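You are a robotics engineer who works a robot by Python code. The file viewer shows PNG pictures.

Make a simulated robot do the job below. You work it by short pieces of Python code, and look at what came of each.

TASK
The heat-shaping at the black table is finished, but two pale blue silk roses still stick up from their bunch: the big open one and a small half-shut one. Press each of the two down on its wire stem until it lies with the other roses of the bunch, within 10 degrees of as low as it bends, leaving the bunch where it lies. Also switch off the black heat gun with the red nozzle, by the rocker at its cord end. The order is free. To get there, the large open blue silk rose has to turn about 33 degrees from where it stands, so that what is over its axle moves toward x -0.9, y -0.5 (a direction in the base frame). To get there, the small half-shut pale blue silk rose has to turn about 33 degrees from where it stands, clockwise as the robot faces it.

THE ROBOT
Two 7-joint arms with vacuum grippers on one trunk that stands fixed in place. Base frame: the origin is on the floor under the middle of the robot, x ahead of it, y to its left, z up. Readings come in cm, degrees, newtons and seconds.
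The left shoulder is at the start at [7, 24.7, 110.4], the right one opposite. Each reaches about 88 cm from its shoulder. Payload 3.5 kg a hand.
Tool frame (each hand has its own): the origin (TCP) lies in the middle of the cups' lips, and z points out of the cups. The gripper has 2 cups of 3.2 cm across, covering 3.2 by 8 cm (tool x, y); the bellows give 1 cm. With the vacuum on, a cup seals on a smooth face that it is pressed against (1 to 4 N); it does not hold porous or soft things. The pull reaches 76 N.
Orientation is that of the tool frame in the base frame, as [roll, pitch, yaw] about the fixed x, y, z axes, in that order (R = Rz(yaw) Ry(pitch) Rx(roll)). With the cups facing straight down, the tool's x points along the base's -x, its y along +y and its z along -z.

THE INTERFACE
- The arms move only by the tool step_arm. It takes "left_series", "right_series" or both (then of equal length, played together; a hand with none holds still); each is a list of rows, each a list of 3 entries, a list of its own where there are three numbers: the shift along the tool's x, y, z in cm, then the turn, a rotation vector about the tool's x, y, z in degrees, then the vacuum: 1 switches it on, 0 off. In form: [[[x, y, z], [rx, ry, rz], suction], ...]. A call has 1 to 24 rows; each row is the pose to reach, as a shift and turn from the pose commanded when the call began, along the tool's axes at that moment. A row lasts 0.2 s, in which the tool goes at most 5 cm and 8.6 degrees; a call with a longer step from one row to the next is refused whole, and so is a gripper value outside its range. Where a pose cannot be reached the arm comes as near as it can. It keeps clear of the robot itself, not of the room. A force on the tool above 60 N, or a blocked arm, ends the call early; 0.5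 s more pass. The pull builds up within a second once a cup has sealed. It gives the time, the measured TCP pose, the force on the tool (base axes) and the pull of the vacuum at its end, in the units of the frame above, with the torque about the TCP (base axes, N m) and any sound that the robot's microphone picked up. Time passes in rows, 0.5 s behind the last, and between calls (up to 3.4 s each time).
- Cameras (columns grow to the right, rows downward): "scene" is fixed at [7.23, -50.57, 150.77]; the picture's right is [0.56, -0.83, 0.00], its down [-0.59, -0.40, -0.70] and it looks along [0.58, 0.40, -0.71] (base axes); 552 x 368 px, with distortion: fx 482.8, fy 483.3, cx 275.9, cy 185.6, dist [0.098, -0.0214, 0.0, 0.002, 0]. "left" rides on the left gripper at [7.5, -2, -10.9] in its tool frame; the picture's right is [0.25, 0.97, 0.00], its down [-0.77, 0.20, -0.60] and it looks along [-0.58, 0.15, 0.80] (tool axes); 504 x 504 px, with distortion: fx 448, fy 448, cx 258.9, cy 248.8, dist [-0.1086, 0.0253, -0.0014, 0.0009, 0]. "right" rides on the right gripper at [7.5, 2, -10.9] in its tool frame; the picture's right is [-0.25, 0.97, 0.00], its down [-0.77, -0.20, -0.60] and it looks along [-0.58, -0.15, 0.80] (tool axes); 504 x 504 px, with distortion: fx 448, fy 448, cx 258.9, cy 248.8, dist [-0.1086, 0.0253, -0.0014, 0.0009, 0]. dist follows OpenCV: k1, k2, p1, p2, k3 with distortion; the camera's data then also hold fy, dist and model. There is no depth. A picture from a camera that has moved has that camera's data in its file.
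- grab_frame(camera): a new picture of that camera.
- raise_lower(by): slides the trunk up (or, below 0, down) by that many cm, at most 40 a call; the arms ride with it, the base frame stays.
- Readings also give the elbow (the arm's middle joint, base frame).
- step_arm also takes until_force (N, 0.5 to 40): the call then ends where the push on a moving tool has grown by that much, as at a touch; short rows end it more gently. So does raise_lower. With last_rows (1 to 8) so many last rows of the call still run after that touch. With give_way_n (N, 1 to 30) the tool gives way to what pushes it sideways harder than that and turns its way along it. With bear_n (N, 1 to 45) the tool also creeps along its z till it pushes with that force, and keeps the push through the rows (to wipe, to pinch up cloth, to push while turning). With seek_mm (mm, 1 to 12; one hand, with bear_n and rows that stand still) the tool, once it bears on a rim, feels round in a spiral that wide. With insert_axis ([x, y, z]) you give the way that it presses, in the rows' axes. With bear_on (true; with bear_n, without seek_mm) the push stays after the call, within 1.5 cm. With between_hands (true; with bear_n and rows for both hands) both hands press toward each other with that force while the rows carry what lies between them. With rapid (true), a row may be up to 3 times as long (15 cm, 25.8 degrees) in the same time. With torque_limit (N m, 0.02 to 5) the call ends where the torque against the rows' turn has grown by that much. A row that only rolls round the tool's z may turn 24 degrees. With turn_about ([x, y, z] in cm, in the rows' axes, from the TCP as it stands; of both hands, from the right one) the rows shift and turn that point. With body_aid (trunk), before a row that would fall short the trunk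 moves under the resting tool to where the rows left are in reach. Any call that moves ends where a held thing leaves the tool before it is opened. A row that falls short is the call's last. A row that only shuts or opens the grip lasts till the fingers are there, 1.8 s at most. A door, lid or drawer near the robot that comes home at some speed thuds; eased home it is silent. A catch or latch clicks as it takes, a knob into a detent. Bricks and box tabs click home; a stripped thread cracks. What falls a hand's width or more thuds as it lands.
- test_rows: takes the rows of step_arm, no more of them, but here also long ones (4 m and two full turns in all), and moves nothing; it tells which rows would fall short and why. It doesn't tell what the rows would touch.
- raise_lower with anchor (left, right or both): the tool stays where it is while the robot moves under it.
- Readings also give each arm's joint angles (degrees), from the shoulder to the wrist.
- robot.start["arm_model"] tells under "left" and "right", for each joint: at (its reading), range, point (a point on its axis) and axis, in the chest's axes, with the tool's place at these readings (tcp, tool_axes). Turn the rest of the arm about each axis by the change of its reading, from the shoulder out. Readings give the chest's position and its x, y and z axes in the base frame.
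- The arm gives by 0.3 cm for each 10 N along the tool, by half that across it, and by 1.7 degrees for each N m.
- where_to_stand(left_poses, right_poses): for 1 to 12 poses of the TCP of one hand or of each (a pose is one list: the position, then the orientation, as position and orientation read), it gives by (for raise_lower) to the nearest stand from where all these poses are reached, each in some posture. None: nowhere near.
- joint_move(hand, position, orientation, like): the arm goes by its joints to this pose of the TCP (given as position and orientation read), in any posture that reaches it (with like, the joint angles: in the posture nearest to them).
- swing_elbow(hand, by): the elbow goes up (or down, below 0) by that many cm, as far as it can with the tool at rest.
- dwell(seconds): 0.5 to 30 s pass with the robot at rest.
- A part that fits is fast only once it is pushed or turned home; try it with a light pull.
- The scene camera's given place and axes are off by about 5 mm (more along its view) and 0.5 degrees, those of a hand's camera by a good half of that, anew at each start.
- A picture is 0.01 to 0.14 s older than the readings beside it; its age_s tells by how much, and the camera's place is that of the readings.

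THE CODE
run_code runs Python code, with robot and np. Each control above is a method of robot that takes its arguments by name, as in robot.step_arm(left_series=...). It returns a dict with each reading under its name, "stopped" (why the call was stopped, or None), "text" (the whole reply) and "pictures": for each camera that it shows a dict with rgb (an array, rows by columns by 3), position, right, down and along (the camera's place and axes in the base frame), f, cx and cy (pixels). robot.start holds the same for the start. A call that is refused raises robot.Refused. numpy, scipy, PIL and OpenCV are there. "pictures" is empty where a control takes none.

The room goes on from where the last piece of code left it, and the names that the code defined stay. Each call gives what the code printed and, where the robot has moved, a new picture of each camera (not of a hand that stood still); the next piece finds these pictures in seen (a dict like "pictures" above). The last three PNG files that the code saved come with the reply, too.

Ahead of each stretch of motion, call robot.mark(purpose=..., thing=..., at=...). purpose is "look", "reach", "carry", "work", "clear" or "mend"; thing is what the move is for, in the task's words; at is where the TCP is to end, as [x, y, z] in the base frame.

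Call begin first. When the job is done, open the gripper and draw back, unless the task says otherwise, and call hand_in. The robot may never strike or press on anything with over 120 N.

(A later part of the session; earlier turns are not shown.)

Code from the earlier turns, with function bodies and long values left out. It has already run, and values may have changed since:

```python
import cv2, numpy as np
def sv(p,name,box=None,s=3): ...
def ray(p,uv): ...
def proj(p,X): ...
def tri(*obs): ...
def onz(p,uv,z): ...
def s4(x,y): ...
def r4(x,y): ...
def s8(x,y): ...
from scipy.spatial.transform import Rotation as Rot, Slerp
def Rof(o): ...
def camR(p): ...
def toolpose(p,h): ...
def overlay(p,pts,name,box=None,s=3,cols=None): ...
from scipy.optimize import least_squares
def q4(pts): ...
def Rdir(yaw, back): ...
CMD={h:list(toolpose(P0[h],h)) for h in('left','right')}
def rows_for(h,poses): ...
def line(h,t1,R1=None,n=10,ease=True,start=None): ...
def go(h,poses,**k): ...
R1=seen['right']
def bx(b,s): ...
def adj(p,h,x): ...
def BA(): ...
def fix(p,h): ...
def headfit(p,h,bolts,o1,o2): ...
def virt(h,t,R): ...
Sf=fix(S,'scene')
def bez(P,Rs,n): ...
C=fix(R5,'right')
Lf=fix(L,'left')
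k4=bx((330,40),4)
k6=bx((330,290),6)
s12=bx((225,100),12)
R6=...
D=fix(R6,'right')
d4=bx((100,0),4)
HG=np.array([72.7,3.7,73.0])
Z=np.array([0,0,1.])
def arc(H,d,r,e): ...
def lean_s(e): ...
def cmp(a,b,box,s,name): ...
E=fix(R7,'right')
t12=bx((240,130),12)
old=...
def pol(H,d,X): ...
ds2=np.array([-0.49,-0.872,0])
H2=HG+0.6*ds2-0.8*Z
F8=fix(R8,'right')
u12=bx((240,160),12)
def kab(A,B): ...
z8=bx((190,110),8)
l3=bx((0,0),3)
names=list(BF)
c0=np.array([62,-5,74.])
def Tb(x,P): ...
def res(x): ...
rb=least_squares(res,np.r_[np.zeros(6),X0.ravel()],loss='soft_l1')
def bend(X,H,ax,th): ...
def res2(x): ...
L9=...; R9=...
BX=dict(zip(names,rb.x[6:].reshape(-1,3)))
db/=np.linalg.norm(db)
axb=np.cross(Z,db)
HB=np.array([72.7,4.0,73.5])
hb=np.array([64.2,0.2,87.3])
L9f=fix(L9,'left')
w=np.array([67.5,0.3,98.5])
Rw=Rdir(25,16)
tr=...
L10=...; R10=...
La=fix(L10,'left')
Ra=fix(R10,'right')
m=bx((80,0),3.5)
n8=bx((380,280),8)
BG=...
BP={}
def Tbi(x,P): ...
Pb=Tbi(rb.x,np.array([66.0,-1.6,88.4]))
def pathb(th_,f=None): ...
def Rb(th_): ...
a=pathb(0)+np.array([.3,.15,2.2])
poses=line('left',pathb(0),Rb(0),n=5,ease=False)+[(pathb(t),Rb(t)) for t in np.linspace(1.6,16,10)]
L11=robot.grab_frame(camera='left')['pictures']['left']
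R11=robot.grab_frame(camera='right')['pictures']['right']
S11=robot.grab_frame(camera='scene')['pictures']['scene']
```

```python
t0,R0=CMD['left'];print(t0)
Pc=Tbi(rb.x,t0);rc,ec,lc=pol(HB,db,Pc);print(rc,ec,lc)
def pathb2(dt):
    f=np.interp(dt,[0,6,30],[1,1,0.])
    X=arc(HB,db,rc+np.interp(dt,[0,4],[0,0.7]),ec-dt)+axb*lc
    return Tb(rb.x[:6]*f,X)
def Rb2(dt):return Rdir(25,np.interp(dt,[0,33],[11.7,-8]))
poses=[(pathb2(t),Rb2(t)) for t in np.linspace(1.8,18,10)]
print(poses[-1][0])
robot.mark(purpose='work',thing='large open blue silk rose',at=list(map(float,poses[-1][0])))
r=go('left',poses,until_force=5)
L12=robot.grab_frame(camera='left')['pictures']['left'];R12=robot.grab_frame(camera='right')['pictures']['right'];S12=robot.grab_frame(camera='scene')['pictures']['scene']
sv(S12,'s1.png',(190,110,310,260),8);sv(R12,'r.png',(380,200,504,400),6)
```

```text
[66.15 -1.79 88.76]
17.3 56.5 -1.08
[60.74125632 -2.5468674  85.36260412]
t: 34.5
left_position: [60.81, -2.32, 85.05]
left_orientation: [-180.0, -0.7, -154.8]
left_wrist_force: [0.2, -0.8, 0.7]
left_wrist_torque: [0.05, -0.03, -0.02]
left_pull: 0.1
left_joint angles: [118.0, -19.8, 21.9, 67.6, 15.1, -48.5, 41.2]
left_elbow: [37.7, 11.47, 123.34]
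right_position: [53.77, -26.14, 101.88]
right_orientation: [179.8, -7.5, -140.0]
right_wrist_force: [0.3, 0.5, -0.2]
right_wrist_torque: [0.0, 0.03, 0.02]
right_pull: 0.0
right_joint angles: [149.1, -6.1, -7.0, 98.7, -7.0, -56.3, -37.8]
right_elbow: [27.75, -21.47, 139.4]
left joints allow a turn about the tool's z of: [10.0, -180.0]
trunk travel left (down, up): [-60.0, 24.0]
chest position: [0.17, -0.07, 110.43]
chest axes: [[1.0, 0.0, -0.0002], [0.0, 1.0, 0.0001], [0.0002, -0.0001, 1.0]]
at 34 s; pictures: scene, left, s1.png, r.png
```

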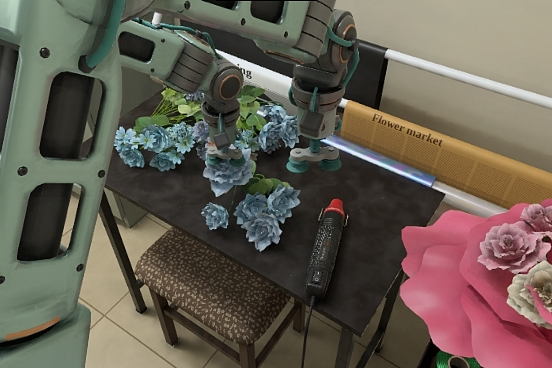

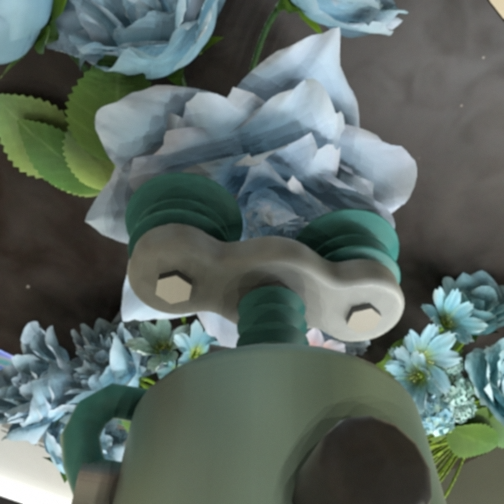

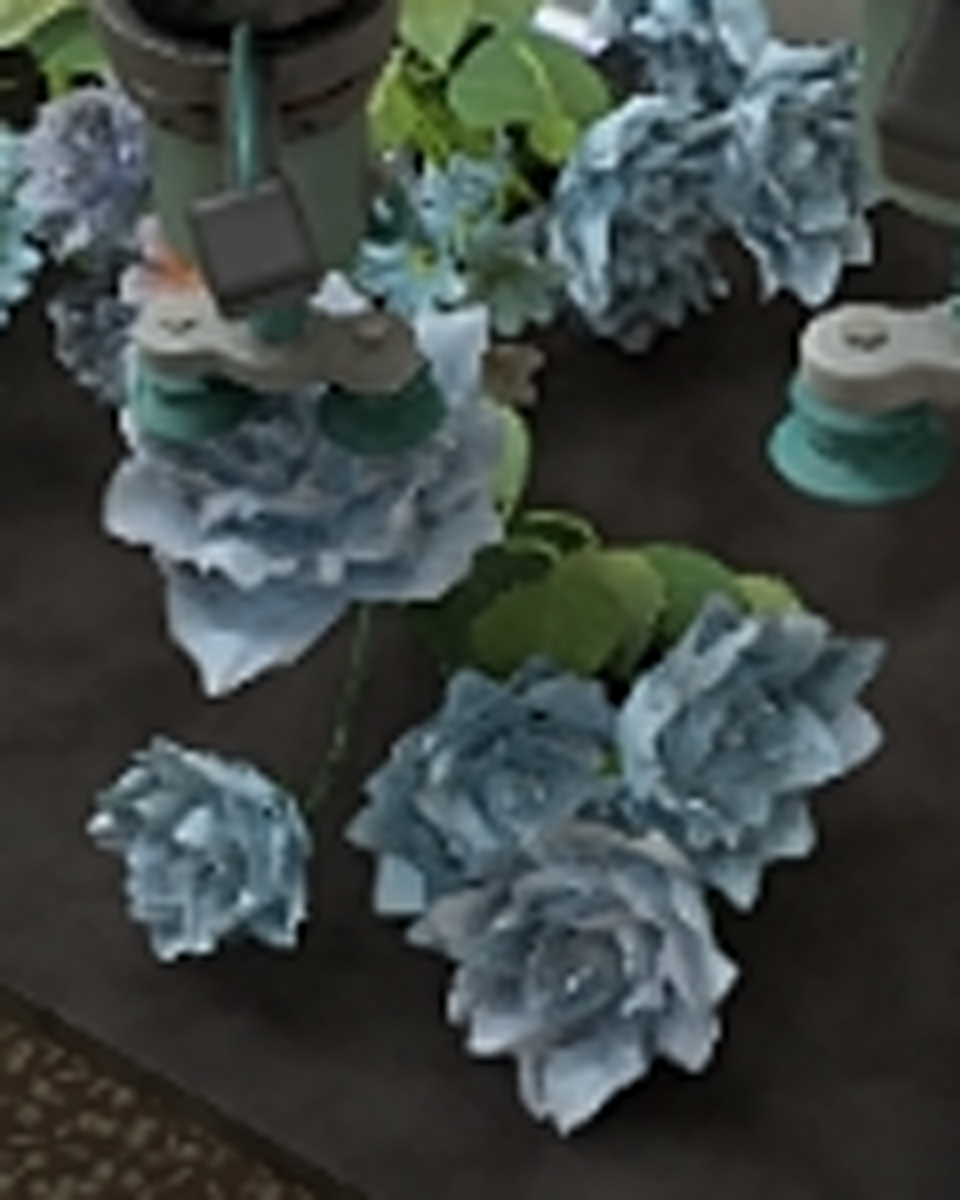

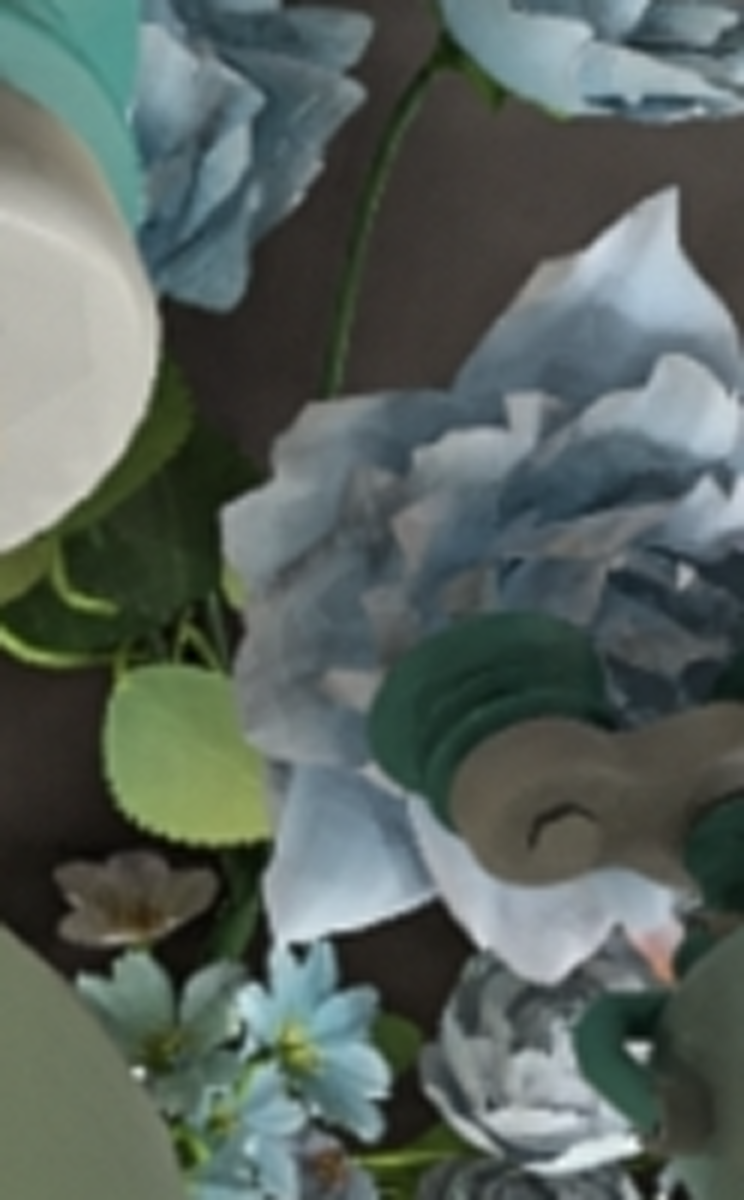

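```python
def fitb(ob,x0=None):
    f=lambda x:np.concatenate([proj(p,Tb(x,BX[k]))[0]-uv for k,p,uv in ob]+[(Tb(x,HG)-HG)/np.array([.7,.7,.3])])
    r=least_squares(f,np.zeros(6),loss='soft_l1');print('bunch',r.x.round(2),round(r.cost,1));return r.x
Rc=fix(R12,'right');Lc=fix(L12,'left');r6=bx((380,200),6)
xb12=fitb([('ns1',Sf,z8(88,828)),('ns2',Sf,z8(295,947)),('nsstem',Sf,z8(310,810)),('nsstem',Rc,r6(425,72)),('r2a',Sf,z8(563,1135)),('r2b',Sf,z8(738,970)),('r2c',Sf,z8(408,938)),('r2d',Sf,z8(697,1072)),('r1a',Sf,z8(347,835))])
B0={k:Tbi(rb.x,BP[k]) for k in('tipR','tipR2','tipin','white')}
B0['L1']=BX['bigtipL1']
B0['out']=Tbi(rb.x,tri((Ra,n8(920,255)),(fix(L11,'left'),(362,-12)),(Sf,z8(285,410)))[0])
print(B0)
n12={'tipR':tri((Lc,(95,122)),(Rc,r6(222,512))),'L1':tri((Sf,z8(487,308)),(Rc,r6(280,945))),'out':tri((Lc,(339,28)),(Rc,r6(676,187)),(Sf,z8(212,696)))}
for k in n12:print(k,n12[k],pol(HB,db,B0[k]),pol(HB,db,Tbi(xb12,n12[k][0])))
```

```text
bunch [ 4.31  5.34 -5.12 -0.34  0.38  0.42] 1.0
{'tipR': array([65.29169549, -5.72467849, 87.51862713]), 'tipR2': array([67.47128735, -3.68823374, 88.53217147]), 'tipin': array([64.34626758, -2.80960681, 88.04723209]), 'white': array([60.95108852, -0.66260878, 85.70758285]), 'L1': array([70.6120962 , -0.81182118, 86.32824953]), 'out': array([57.71627109, -2.7002647 , 85.26552562])}
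tipR (array([62.19, -8.03, 82.44]), [0.11, 0.11]) (np.float64(17.96), np.float64(51.3), np.float64(4.84)) (np.float64(17.44), np.float64(30.2), np.float64(5.03))
L1 (array([67.05, -4.1 , 84.58]), [0.04, 0.04]) (np.float64(13.49), np.float64(71.9), np.float64(3.17)) (np.float64(14.32), np.float64(50.4), np.float64(3.2))
out (array([55.72, -3.52, 79.52]), [0.08, 0.05, 0.12]) (np.float64(20.14), np.float64(35.7), np.float64(-1.52)) (np.float64(19.58), np.float64(14.6), np.float64(-1.37))
at 34 s; pictures: none, as the robot has not moved
```

```python
t0,R0=CMD['left'];rc2,ec2,lc2=pol(HB,db,Tbi(xb12,t0));print(rc2,ec2,lc2)
xf=np.array([0,0,-5,-0.4,0.45,0.])
def pathb3(dt):
    f=np.interp(dt,[0,12],[0,1.])
    return Tb(xb12*(1-f)+xf*f,arc(HB,db,rc2,ec2-dt)+axb*lc2)
poses=[(pathb3(t),Rdir(25,np.interp(t,[0,13],[0.9,-7]))) for t in np.r_[np.linspace(1.5,7.5,5),np.linspace(8.5,13,6)]]
print(poses[-1][0])
robot.mark(purpose='work',thing='large open blue silk rose',at=list(map(float,poses[-1][0])))
r=go('left',poses,until_force=3)
L13=robot.grab_frame(camera='left')['pictures']['left'];R13=robot.grab_frame(camera='right')['pictures']['right'];S13=robot.grab_frame(camera='scene')['pictures']['scene']
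sv(S13,'s1.png',(190,110,310,260),8);sv(R13,'r.png',(380,170,504,370),6)
```

```text
18.08 38.0 -0.85
[57.76889344 -2.50895136 81.14093817]
t: 37.2
left_position: [58.0, -2.47, 80.88]
left_orientation: [-179.9, 7.5, -155.0]
left_wrist_force: [0.1, 0.3, 0.5]
left_wrist_torque: [-0.03, -0.05, 0.01]
left_pull: 0.0
left_joint angles: [115.6, -18.2, 31.9, 77.0, 31.9, -30.1, 35.9]
left_elbow: [38.05, 12.23, 122.53]
right_position: [53.77, -26.13, 101.88]
right_orientation: [179.8, -7.5, -140.0]
right_wrist_force: [0.6, -0.1, 0.0]
right_wrist_torque: [0.0, -0.01, 0.0]
right_pull: 0.1
right_joint angles: [148.9, -6.1, -7.0, 98.8, -7.0, -56.1, -37.8]
right_elbow: [28.16, -20.86, 139.36]
left joints allow a turn about the tool's z of: [30.0, -170.0]
trunk travel left (down, up): [-60.0, 24.0]
chest position: [-0.02, -0.07, 110.51]
chest axes: [[1.0, 0.0, -0.0001], [0.0, 1.0, 0.0], [0.0001, 0.0, 1.0]]
at 37 s; pictures: scene, left, s1.png, r.png
```

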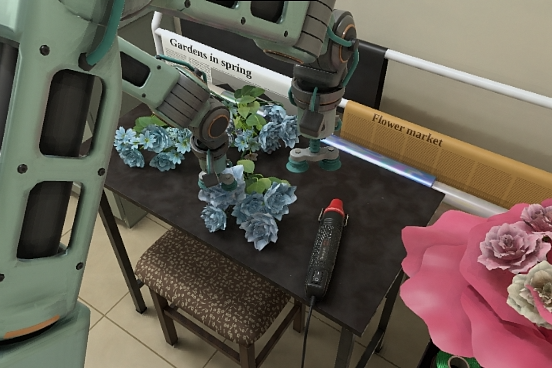

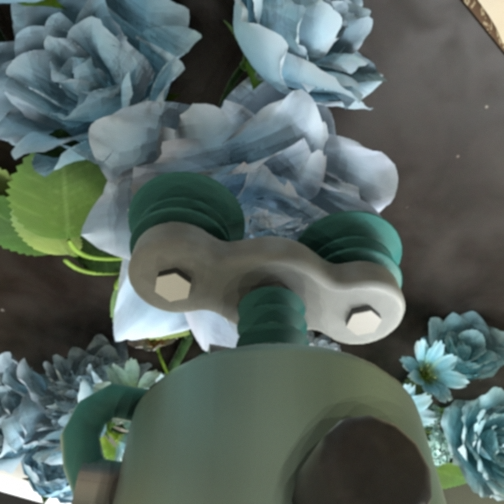

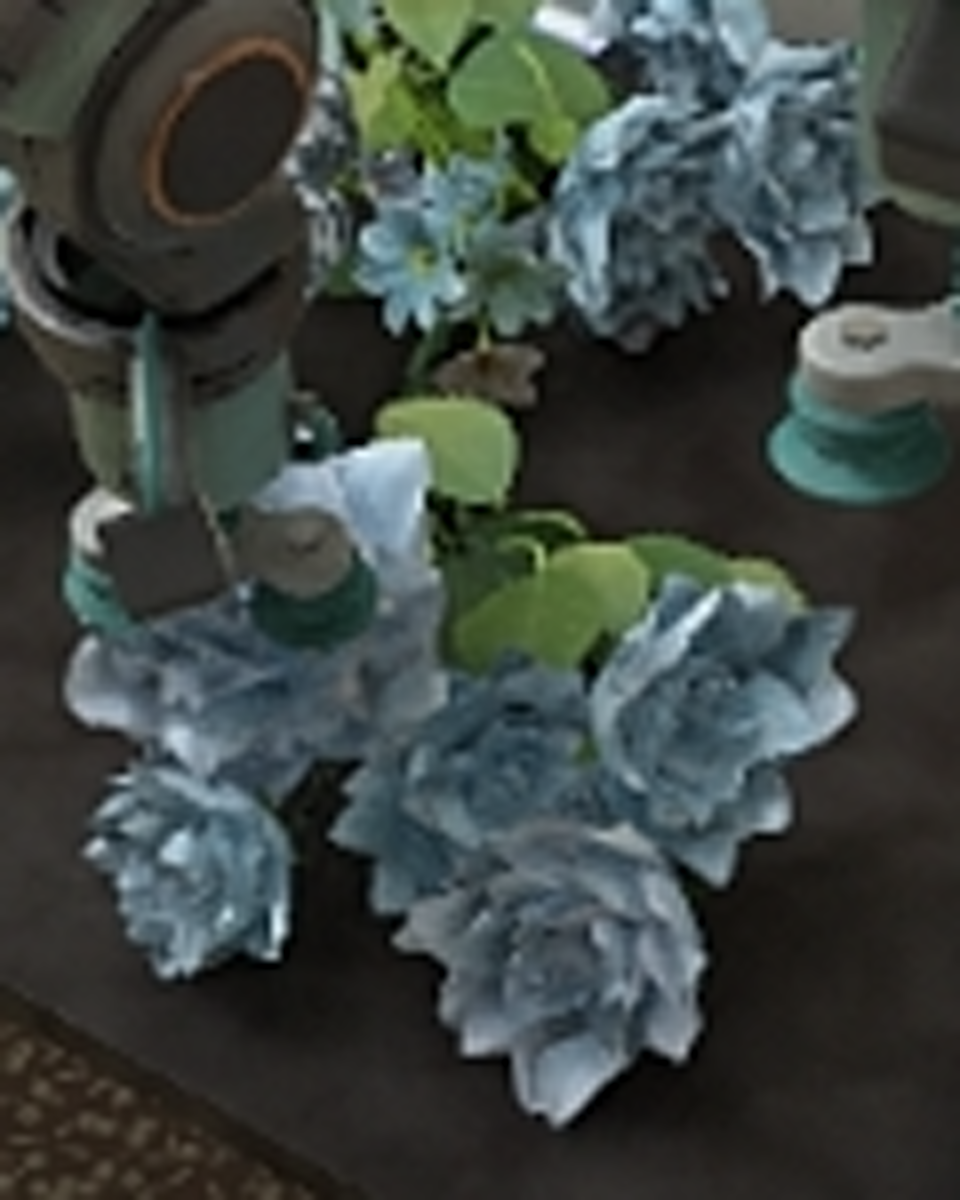

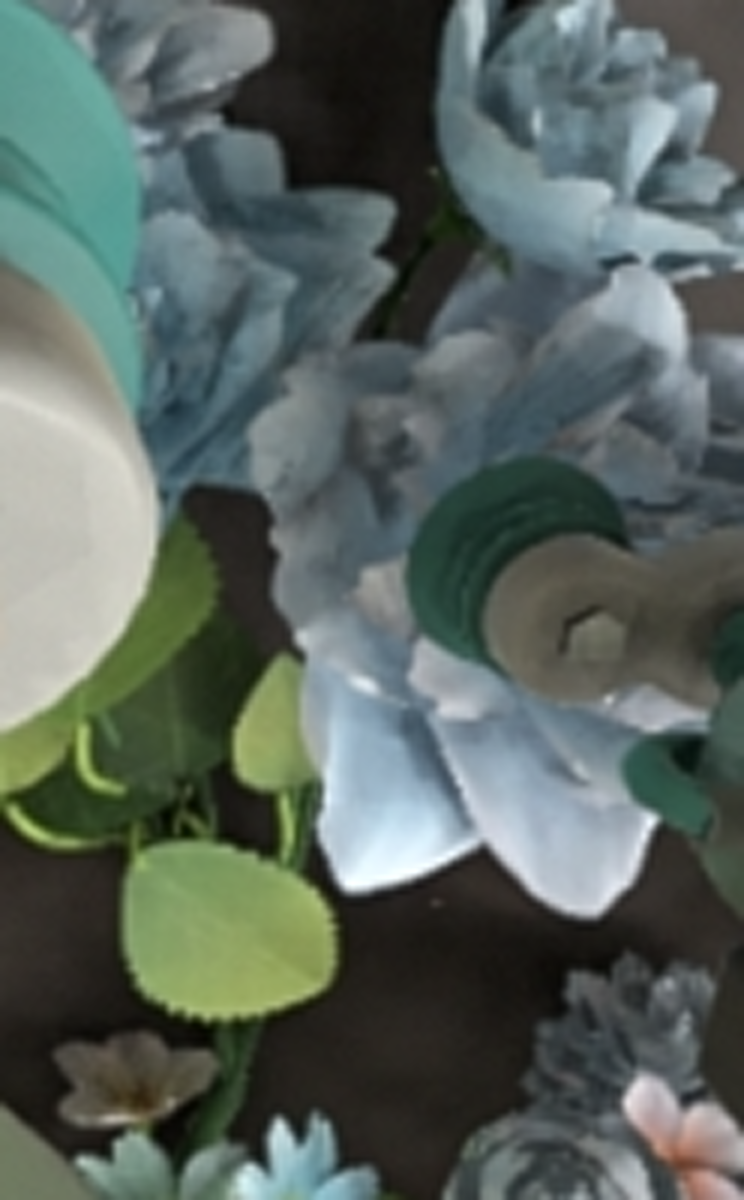

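```python
Rc=fix(R13,'right');Lc=fix(L13,'left');r6=bx((380,170),6)
xb13=fitb([('ns1',Sf,z8(84,852)),('ns2',Sf,z8(280,960)),('r2a',Sf,z8(555,1127)),('r2c',Sf,z8(393,940)),('r2d',Sf,z8(682,1062)),('r1a',Sf,z8(330,835)),('r1a',Rc,r6(395,210))])
n13={'tipR':tri((Lc,(89,130)),(Rc,r6(250,432)),(Sf,z8(447,690))),'L1':tri((Sf,z8(422,440)),(Rc,r6(345,892)),(Lc,(114,340))),'tipR2':tri((Lc,(81,235)),(Rc,r6(296,635)))}
for k in n13:print(k,n13[k],pol(HB,db,B0[k]),pol(HB,db,Tbi(xb13,n13[k][0])))
def fitbend(P,ob,xb,H,d):
    ax=np.cross(Z,d)
    f=lambda x:np.concatenate([proj(p,Tb(xb,bend(P[k],H+x[1]*d+x[2]*Z,ax,x[0])))[0]-uv for k,p,uv in ob]+[x[1:]/1.5])
    r=least_squares(f,[30,0,0],loss='soft_l1');print('bend',r.x.round(1),r.fun.round(1))
fitbend(old,[('a',Sf,z8(720,885)),('b',Sf,z8(788,828)),('c',Sf,z8(858,705))],xb13,H2,ds2)
fitbend(B0,[('tipR',Lc,(89,130)),('tipR',Rc,r6(250,432)),('L1',Sf,z8(422,440)),('L1',Rc,r6(345,892)),('L1',Lc,(114,340)),('tipR2',Lc,(81,235))],xb13,HB,db)
```

```text
bunch [ 2.49  1.21 -3.81 -0.11  1.22 -0.06] 3.1
tipR (array([59.76, -7.92, 78.68]), [0.05, 0.11, 0.1]) (np.float64(17.96), np.float64(51.3), np.float64(4.84)) (np.float64(18.25), np.float64(17.1), np.float64(5.17))
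L1 (array([64.51, -3.74, 81.78]), [0.12, 0.03, 0.1]) (np.float64(13.49), np.float64(71.9), np.float64(3.17)) (np.float64(14.11), np.float64(36.4), np.float64(3.31))
tipR2 (array([61.48, -6.59, 80.91]), [0.08, 0.08]) (np.float64(17.19), np.float64(61.0), np.float64(4.13)) (np.float64(17.08), np.float64(26.3), np.float64(4.61))
bend [26.5 -0.2  0.5] [ 0.5  0.3 -0.  -0.5 -0.2  0.1 -0.1  0.3]
bend [28.8 -0.8 -3.2] [ 0.6 -3.7  7.2 -0.6 -0.7 -1.1  1.7  0.7  2.6  0.6  5.   3.1 -0.5 -2.1]
at 37 s; pictures: none, as the robot has not moved
```

```python
print('L1 st10',tri((L9f,l3(190,341)),(Ra,n8(278,1042))),tri((L9f,l3(190,341)),(Sf,z8(565,135))),Tb(rb.x,B0['L1']))
print('L1b st10',tri((L9f,l3(333,330)),(Ra,n8(712,1158)),(La,m(572,718))))
print('L1b st13',tri((Lc,(205,350)),(Rc,r6(597,917))))
sv(L13,'l.png',(0,0,420,380),3)
sv(R6,'r.png',(230,0,504,280),4)
sv(R1,'r1.png',(390,160,504,400),5)
```

```text
L1 st10 (array([71.93, -2.81, 86.63]), [0.24, 0.24]) (array([72.26, -2.98, 86.32]), [0.07, 0.07]) [72.47066345 -3.11262711 86.00771113]
L1b st10 (array([69.69,  1.25, 88.32]), [0.53, 0.11, 0.55])
L1b st13 (array([62.9 , -0.65, 82.09]), [0.41, 0.41])
at 37 s; pictures: l.png, r.png, r1.png
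```

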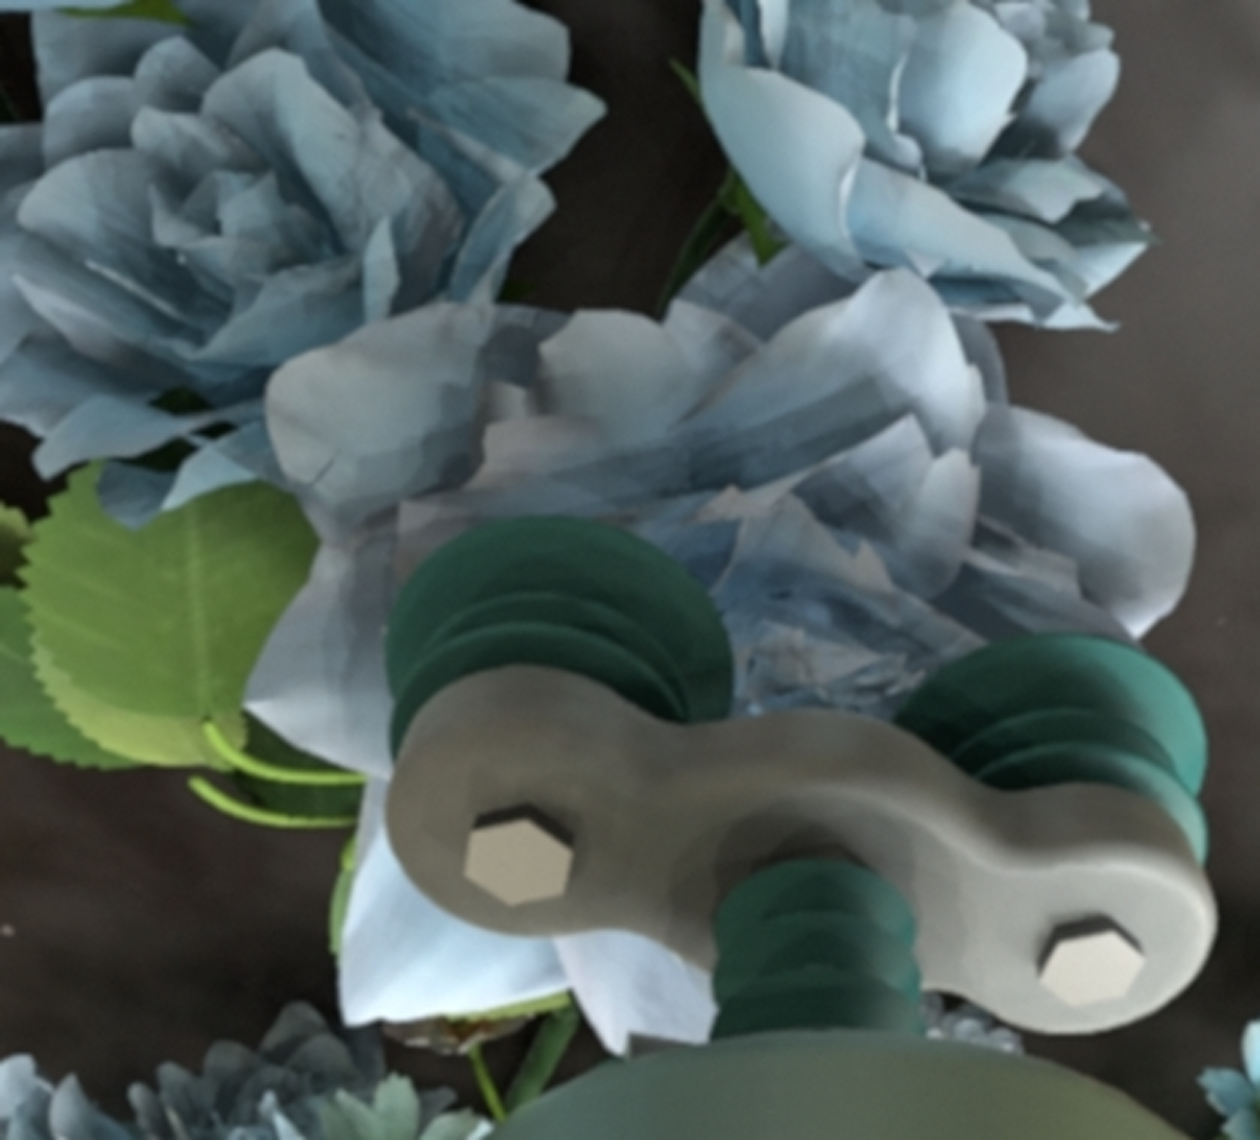

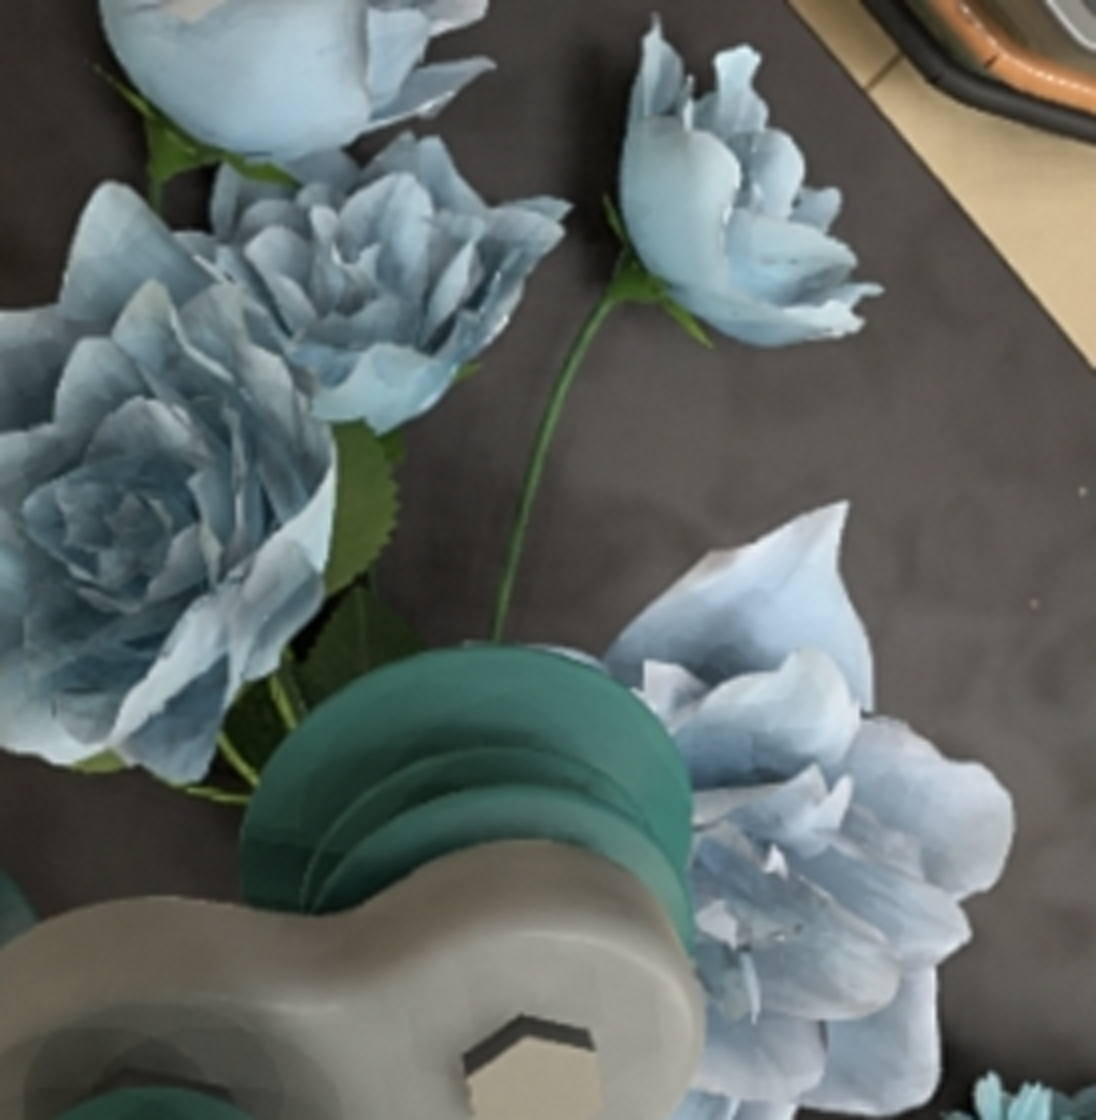

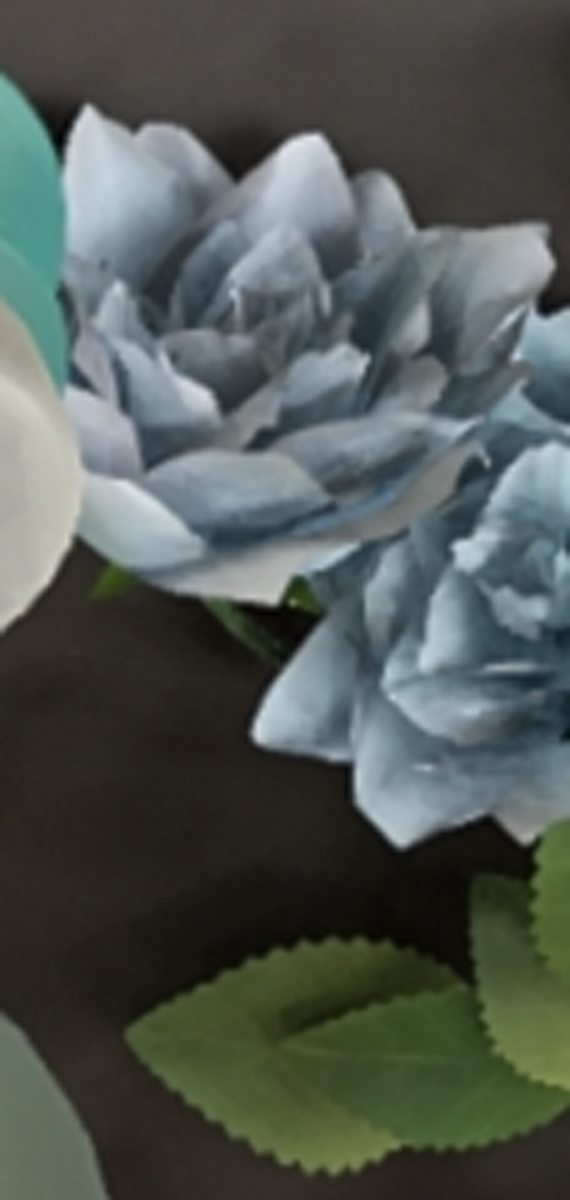

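```python
t0,R0=CMD['left'];w=np.array([62,2,103.]);Rw=Rdir(22,16)
print(proj(virt('left',w,Rw),[[63,-15,78],[56,-16,78],[58,-2,80],[53,-5,76]]).round())
a=t0+np.array([-0.3,0,3.0])
poses=line('left',a,n=3,ease=False)+bez([a,a+np.array([0,0,10]),w],[R0,Rw],9)
tr=robot.test_rows(left_series=rows_for('left',poses))['text'];print(tr)
if 'every row' in tr:
    robot.mark(purpose='clear',thing='large open blue silk rose',at=list(map(float,w)))
    r=go('left',poses)
    L14=robot.grab_frame(camera='left')['pictures']['left'];R14=robot.grab_frame(camera='right')['pictures']['right'];S14=robot.grab_frame(camera='scene')['pictures']['scene']
    sv(S14,'s1.png',(190,110,310,260),8);sv(L14,'l.png',(0,0,340,280),4);sv(R14,'r.png',(320,110,504,370),5)
```

```text
[[ 50.  12.]
 [ 85. -83.]
 [230.  58.]
 [235. -18.]]
every row is in reach
t: 40.1
left_position: [61.88, 1.98, 102.75]
left_orientation: [-180.0, -15.2, -158.0]
left_wrist_force: [-0.2, 0.3, -0.5]
left_wrist_torque: [0.02, -0.03, 0.03]
left_pull: 0.1
left_joint angles: [125.8, -11.8, 26.6, 53.6, 26.5, -82.1, 22.5]
left_elbow: [36.76, 15.94, 128.48]
right_position: [53.78, -26.14, 101.88]
right_orientation: [179.8, -7.5, -140.0]
right_wrist_force: [0.4, -0.2, -0.4]
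right_wrist_torque: [-0.02, -0.01, 0.0]
right_pull: 0.0
right_joint angles: [148.9, -6.1, -7.0, 98.8, -7.0, -56.1, -37.8]
right_elbow: [28.16, -20.86, 139.36]
left joints allow a turn about the tool's z of: [290.0, -100.0]
trunk travel left (down, up): [-60.0, 24.0]
chest position: [-0.01, -0.09, 110.51]
chest axes: [[1.0, 0.0, -0.0003], [0.0, 1.0, 0.0002], [0.0003, -0.0002, 1.0]]
at 40 s; pictures: scene, left, s1.png, l.png, r.png
```

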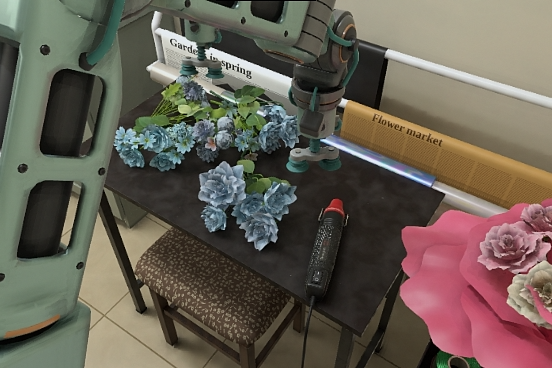

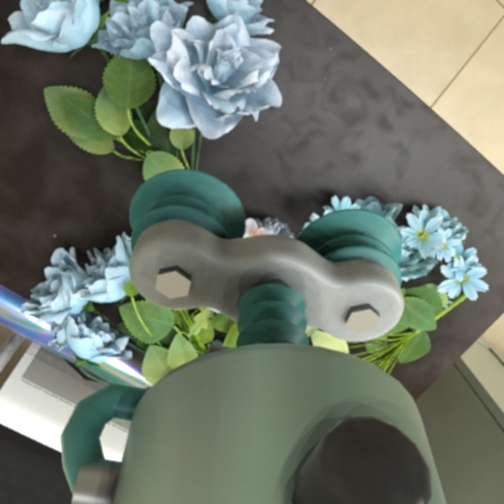

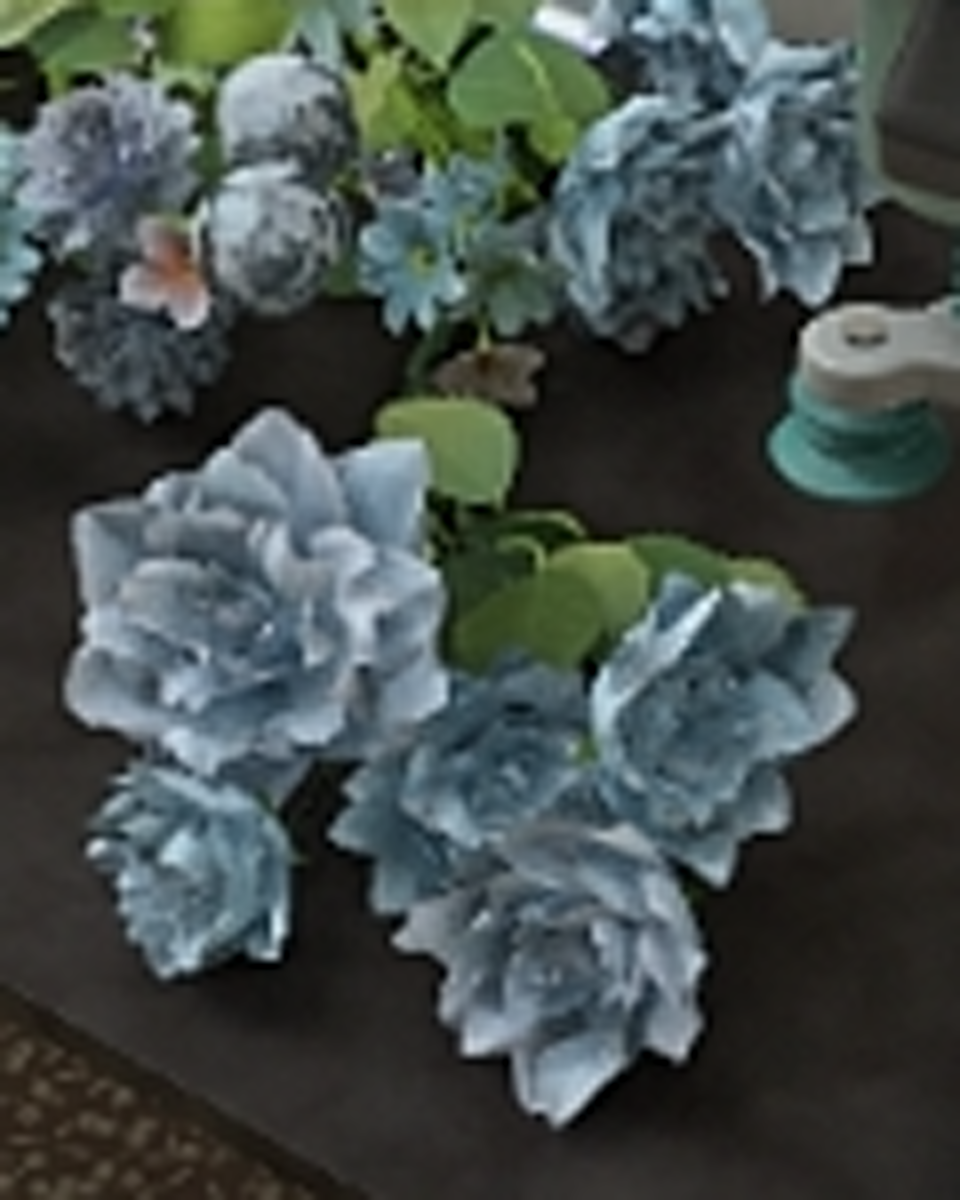

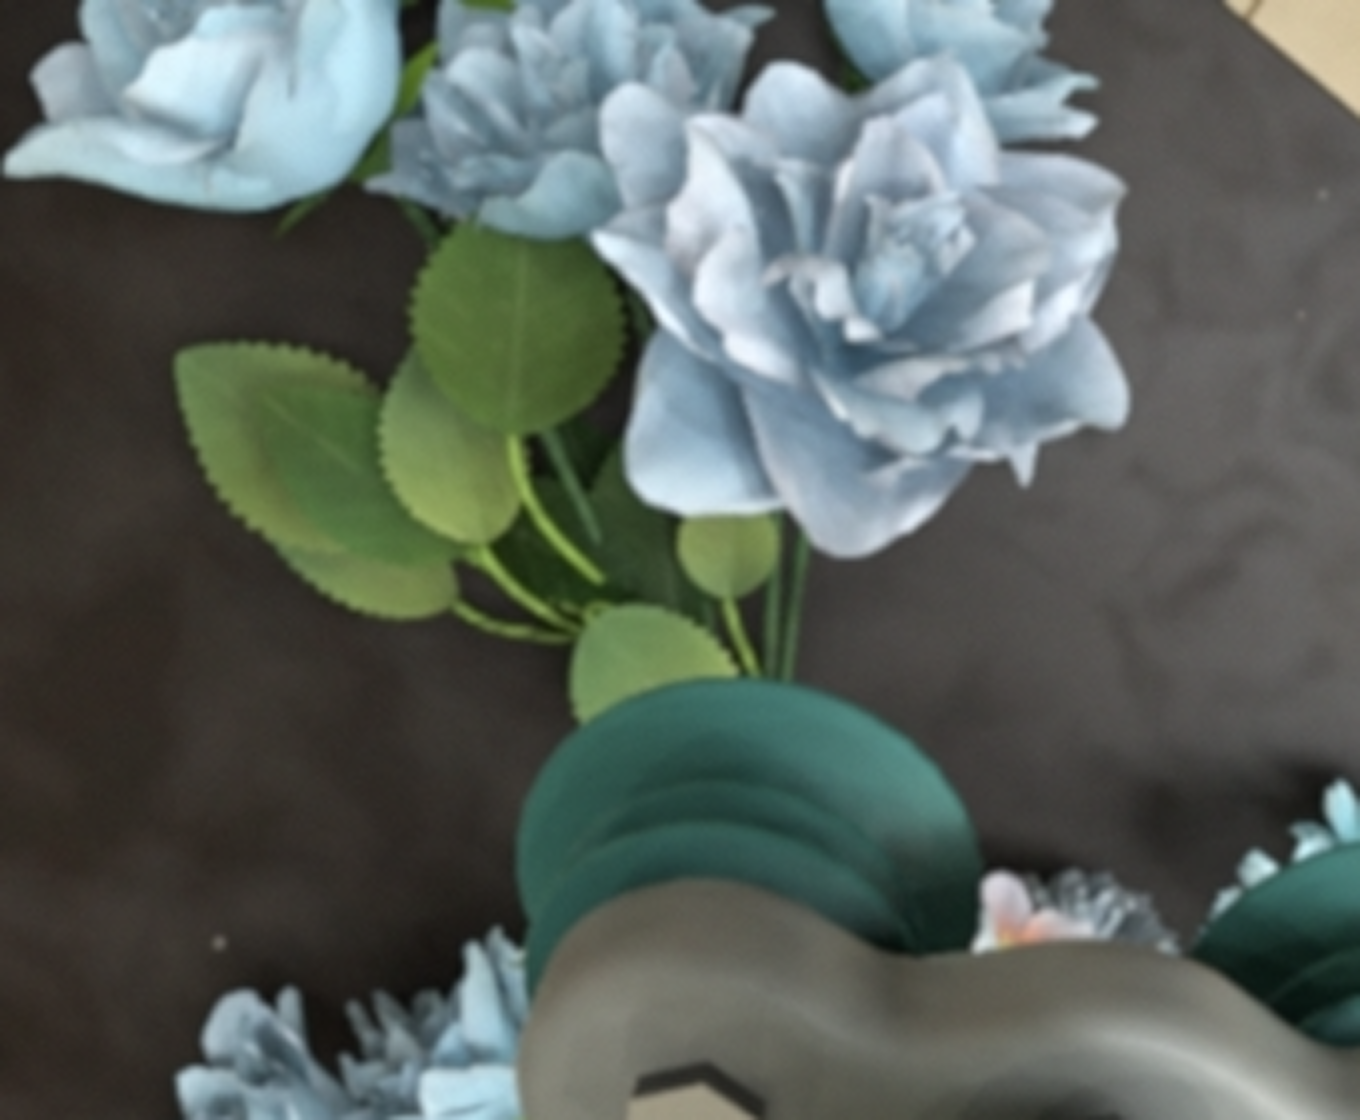

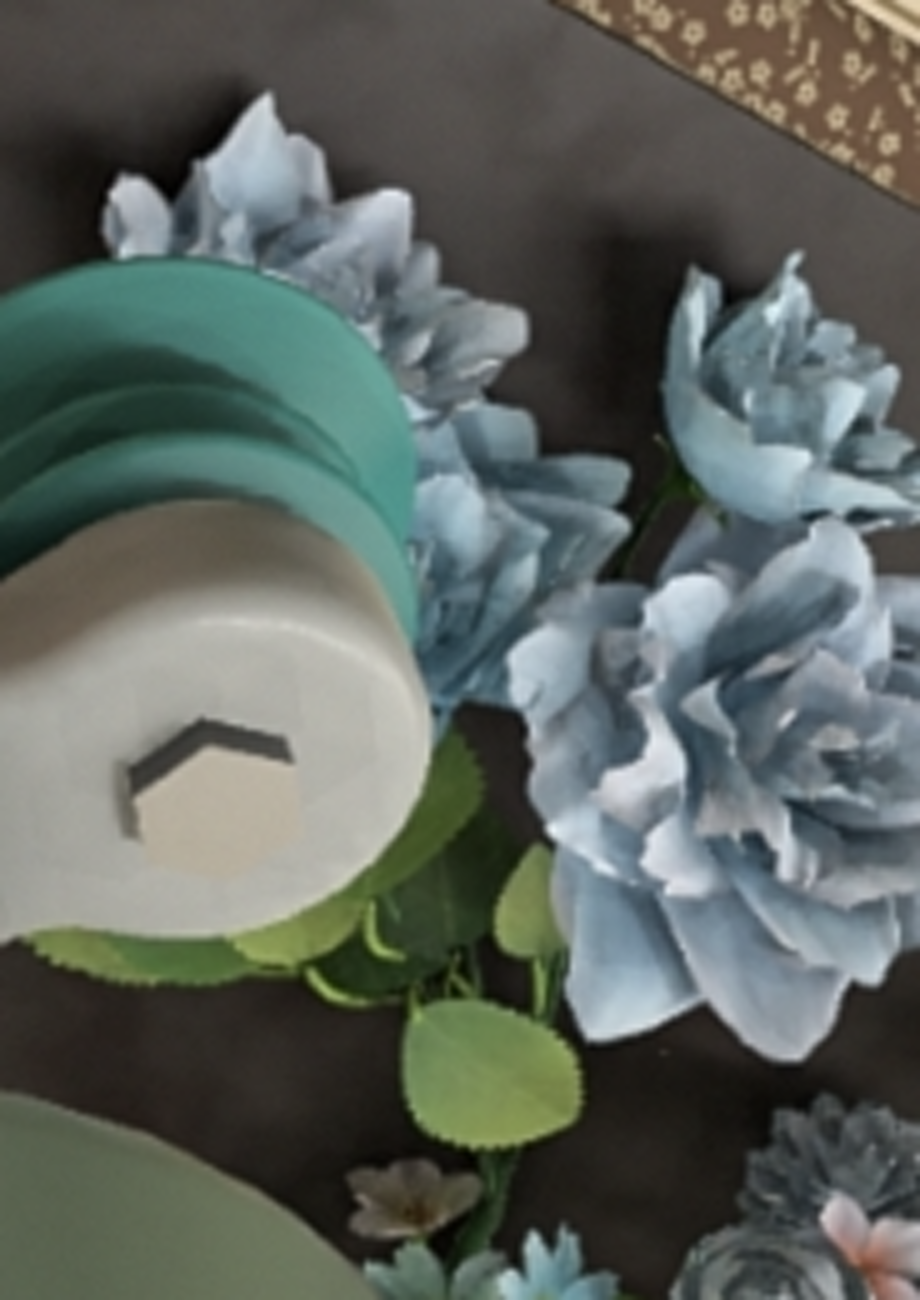

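```python
Bf=fix(R1,'right');Lz=fix(L14,'left');Rz=fix(R14,'right');L13f=fix(L13,'left');L12f=fix(L12,'left');R12f=fix(R12,'right')
b5=bx((390,160),5);dd=bx((230,0),4);lz=bx((0,0),4);rz=bx((320,110),5);q6=bx((380,200),6)
# stage 0 start, 1 first press of small, 2 small down, 3 big half, 4 end
OB={
 ('B','r2a'):[(0,Sf,z8(640,1122)),(0,Bf,b5(88,104)),(2,Sf,z8(570,1133)),(3,Sf,z8(563,1135)),(4,Sf,z8(555,1127)),(4,Rz,rz(270,92))],
 ('B','r2e'):[(0,Sf,z8(537,1057)),(0,Bf,b5(320,133)),(2,Sf,z8(480,1050)),(3,Sf,z8(472,1055)),(4,Sf,z8(468,1057)),(4,Rz,rz(408,192))],
 ('B','r2c'):[(0,Sf,z8(458,950)),(0,Bf,b5(548,228)),(2,Sf,z8(415,935)),(3,Sf,z8(408,938)),(4,Sf,z8(393,940)),(4,Rz,rz(527,315))],
 ('B','leaftip'):[(0,Sf,z8(853,668)),(0,Bf,b5(127,1033)),(2,La,m(11,135)),(2,fix(L11,'left'),(52,46)),(4,Lz,lz(176,355))],
 ('B','r1a'):[(0,Sf,z8(383,850)),(0,D,d4(1090,207)),(2,Sf,z8(360,830)),(3,Sf,z8(347,835)),(4,Sf,z8(330,835)),(4,Rz,rz(628,470)),(4,L13f,l3(605,108)),(4,Lz,lz(773,12))],
 ('B','r1b'):[(0,Sf,z8(717,778)),(0,Bf,b5(252,738))],
 ('B','ns2'):[(0,Sf,z8(345,972)),(0,C,k4(278,490)),(0,D,dd(655,15)),(2,Sf,z8(305,937)),(3,Sf,z8(295,947)),(4,Sf,z8(280,960)),(4,Rz,rz(693,267))],
 ('B','ns1'):[(0,Sf,z8(130,880)),(2,Sf,z8(95,805)),(3,Sf,z8(88,828)),(4,Sf,z8(84,852))],
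 ('B','nstip'):[(0,C,k4(610,601)),(0,D,dd(882,290)),(4,L13f,l3(1158,238)),(4,Lz,lz(1097,82))],
 ('B','sepal'):[(0,D,dd(605,196)),(4,L13f,l3(672,60)),(4,Rz,rz(657,436))],
 ('B','lleaf'):[(0,C,k6(716,180)),(2,Ra,n8(355,200)),(4,Lz,lz(728,597)),(4,Rz,rz(540,957))],
 ('B','lleaftip'):[(0,C,k6(635,20)),(0,Sf,z8(405,625)),(2,Ra,n8(357,10)),(2,Sf,z8(410,600)),(4,Rz,rz(538,843))],
 ('B','stalk'):[(0,C,k6(410,182)),(2,Ra,n8(42,92)),(4,Lz,lz(513,435)),(4,L13f,l3(208,722)),(4,Rz,rz(370,903))],
 ('S','a'):[(0,Sf,s12(640,793)),(0,D,d4(632,182)),(1,Sf,t12(538,727)),(1,E,d4(607,167)),(2,Sf,u12(535,783)),(2,F8,d4(757,254)),(3,Sf,z8(747,910)),(4,Sf,z8(720,885))],
 ('S','b'):[(0,Sf,s12(725,722)),(0,D,d4(492,322)),(1,Sf,t12(620,645)),(1,E,d4(382,385)),(2,Sf,u12(632,705)),(2,F8,d4(520,432)),(3,Sf,z8(810,852)),(4,Sf,z8(788,828))],
 ('S','c'):[(0,Sf,s12(808,570)),(0,D,d4(368,550)),(1,Sf,t12(695,475)),(1,E,d4(171,745)),(2,Sf,u12(738,535)),(2,F8,d4(265,727)),(3,Sf,z8(883,735)),(4,Sf,z8(858,705)),(4,Lz,lz(31,76))],
 ('S','g'):[(0,D,d4(374,731)),(2,Sf,z8(903,662)),(3,Sf,z8(885,642)),(4,Sf,z8(852,610)),(4,Lz,lz(3,170))],
 ('G','tipR2'):[(0,Lf,l3(130,192)),(2,La,m(149,412)),(2,L9f,l3(48,237)),(3,L12f,(85,222)),(4,L13f,l3(245,706)),(4,Lz,lz(592,237))],
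 ('G','L1'):[(0,Lf,l3(275,300)),(0,Sf,z8(462,140)),(2,L9f,l3(193,343)),(3,Sf,z8(487,308)),(3,R12f,q6(280,945)),(4,Sf,z8(422,440)),(4,Rz,rz(590,1040)),(4,L13f,l3(343,1022))],
 ('G','out'):[(0,D,dd(846,502)),(0,Sf,z8(225,465)),(2,Ra,n8(920,255)),(3,L12f,(339,28)),(3,R12f,q6(676,187)),(3,Sf,z8(212,696))],
 ('G','tipR'):[(0,Lf,l3(60,60)),(0,C,k6(697,602)),(2,La,m(167,190)),(2,Ra,n8(177,678)),(3,L12f,(95,122)),(3,R12f,q6(222,512)),(4,L13f,(89,130)),(4,Rz,rz(507,657)),(4,Sf,z8(447,690))],
}
keys=list(OB)
def model(x,kind,X,st):
    if kind=='S':
        d=Rot.from_euler('z',x[24],degrees=True).apply(ds2);X=bend(X,H2+x[22]*d+x[23]*Z,np.cross(Z,d),[0,x[18],x[19],x[19],x[19]+x[30]][st])
    if kind=='G':
        d=Rot.from_euler('z',x[27],degrees=True).apply(db);X=bend(X,HB+x[25]*d+x[26]*Z,np.cross(Z,d),[0,0,0,x[20],x[21]][st])
    return X if st<2 else Tb(x[6*(st-2):6*(st-1)],X)
X0=[]
for kind,k in keys:
    o=[(p,uv) for st,p,uv in OB[kind,k] if st==0]
    X0.append(tri(*o)[0] if len(o)>1 else onz(*o[0],75.5 if kind=='B' else 88))
def resj(x):
    out=[]
    for i,(kind,k) in enumerate(keys):
        X=x[31+3*i:34+3*i]
        for st,p,uv in OB[kind,k]:
            dist=np.linalg.norm(X-p['position'])
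            out+=list((proj(p,model(x,kind,X,st))[0]-uv)/max(.7,.12*448/dist))
    out+=[x[22]/3,x[23]/3,x[24]/8,x[25]/3,x[26]/3,x[27]/4,x[28],x[29],x[30]/5]
    return np.array(out)
x0=np.r_[rb.x[:6],xb12,xb13,12,28,21,33,np.zeros(9),np.ravel(X0)]
rj=least_squares(resj,x0,loss='soft_l1',max_nfev=60);sd=np.sqrt(np.diag(np.linalg.inv(rj.jac.T@rj.jac)))
print(rj.cost,len(rj.fun));print('bunch',rj.x[:18].reshape(3,6).round(2))
print('small mid, small, big mid, big',rj.x[18:22].round(1),sd[18:22].round(1),'late change',rj.x[30].round(1),sd[30].round(1))
print('hinges',rj.x[22:28].round(1),sd[22:28].round(1))
i=0
for kk in keys:
    n=2*len(OB[kk]);print(kk,np.abs(rj.fun[i:i+n]).max().round(1),end='; ');i+=n
```

```text
36.942792630709974 257
bunch [[ 8.15  6.29 -5.22  0.12  0.47  0.49]
 [ 4.11  4.75 -4.7  -0.2   0.56  0.2 ]
 [ 0.23  0.25 -5.41 -0.13  0.89 -0.05]]
small mid, small, big mid, big [12.6 28.8 20.5 34.3] [1.2 2.9 1.4 2.4] late change -0.6 0.5
hinges [ 0.5  1.4  0.8 -0.2 -0.2  0.3] [2.  1.  1.3 0.9 0.8 0.9]
('B', 'r2a') 0.7; ('B', 'r2e') 0.9; ('B', 'r2c') 1.0; ('B', 'leaftip') 0.6; ('B', 'r1a') 1.8; ('B', 'r1b') 0.2; ('B', 'ns2') 1.3; ('B', 'ns1') 0.5; ('B', 'nstip') 8.9; ('B', 'sepal') 0.4; ('B', 'lleaf') 0.9; ('B', 'lleaftip') 0.5; ('B', 'stalk') 1.1; ('S', 'a') 1.1; ('S', 'b') 0.8; ('S', 'c') 0.9; ('S', 'g') 0.6; ('G', 'tipR2') 1.6; ('G', 'L1') 1.4; ('G', 'out') 0.8; ('G', 'tipR') 2.0;
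at 40 s; pictures: none, as the robot has not moved
```

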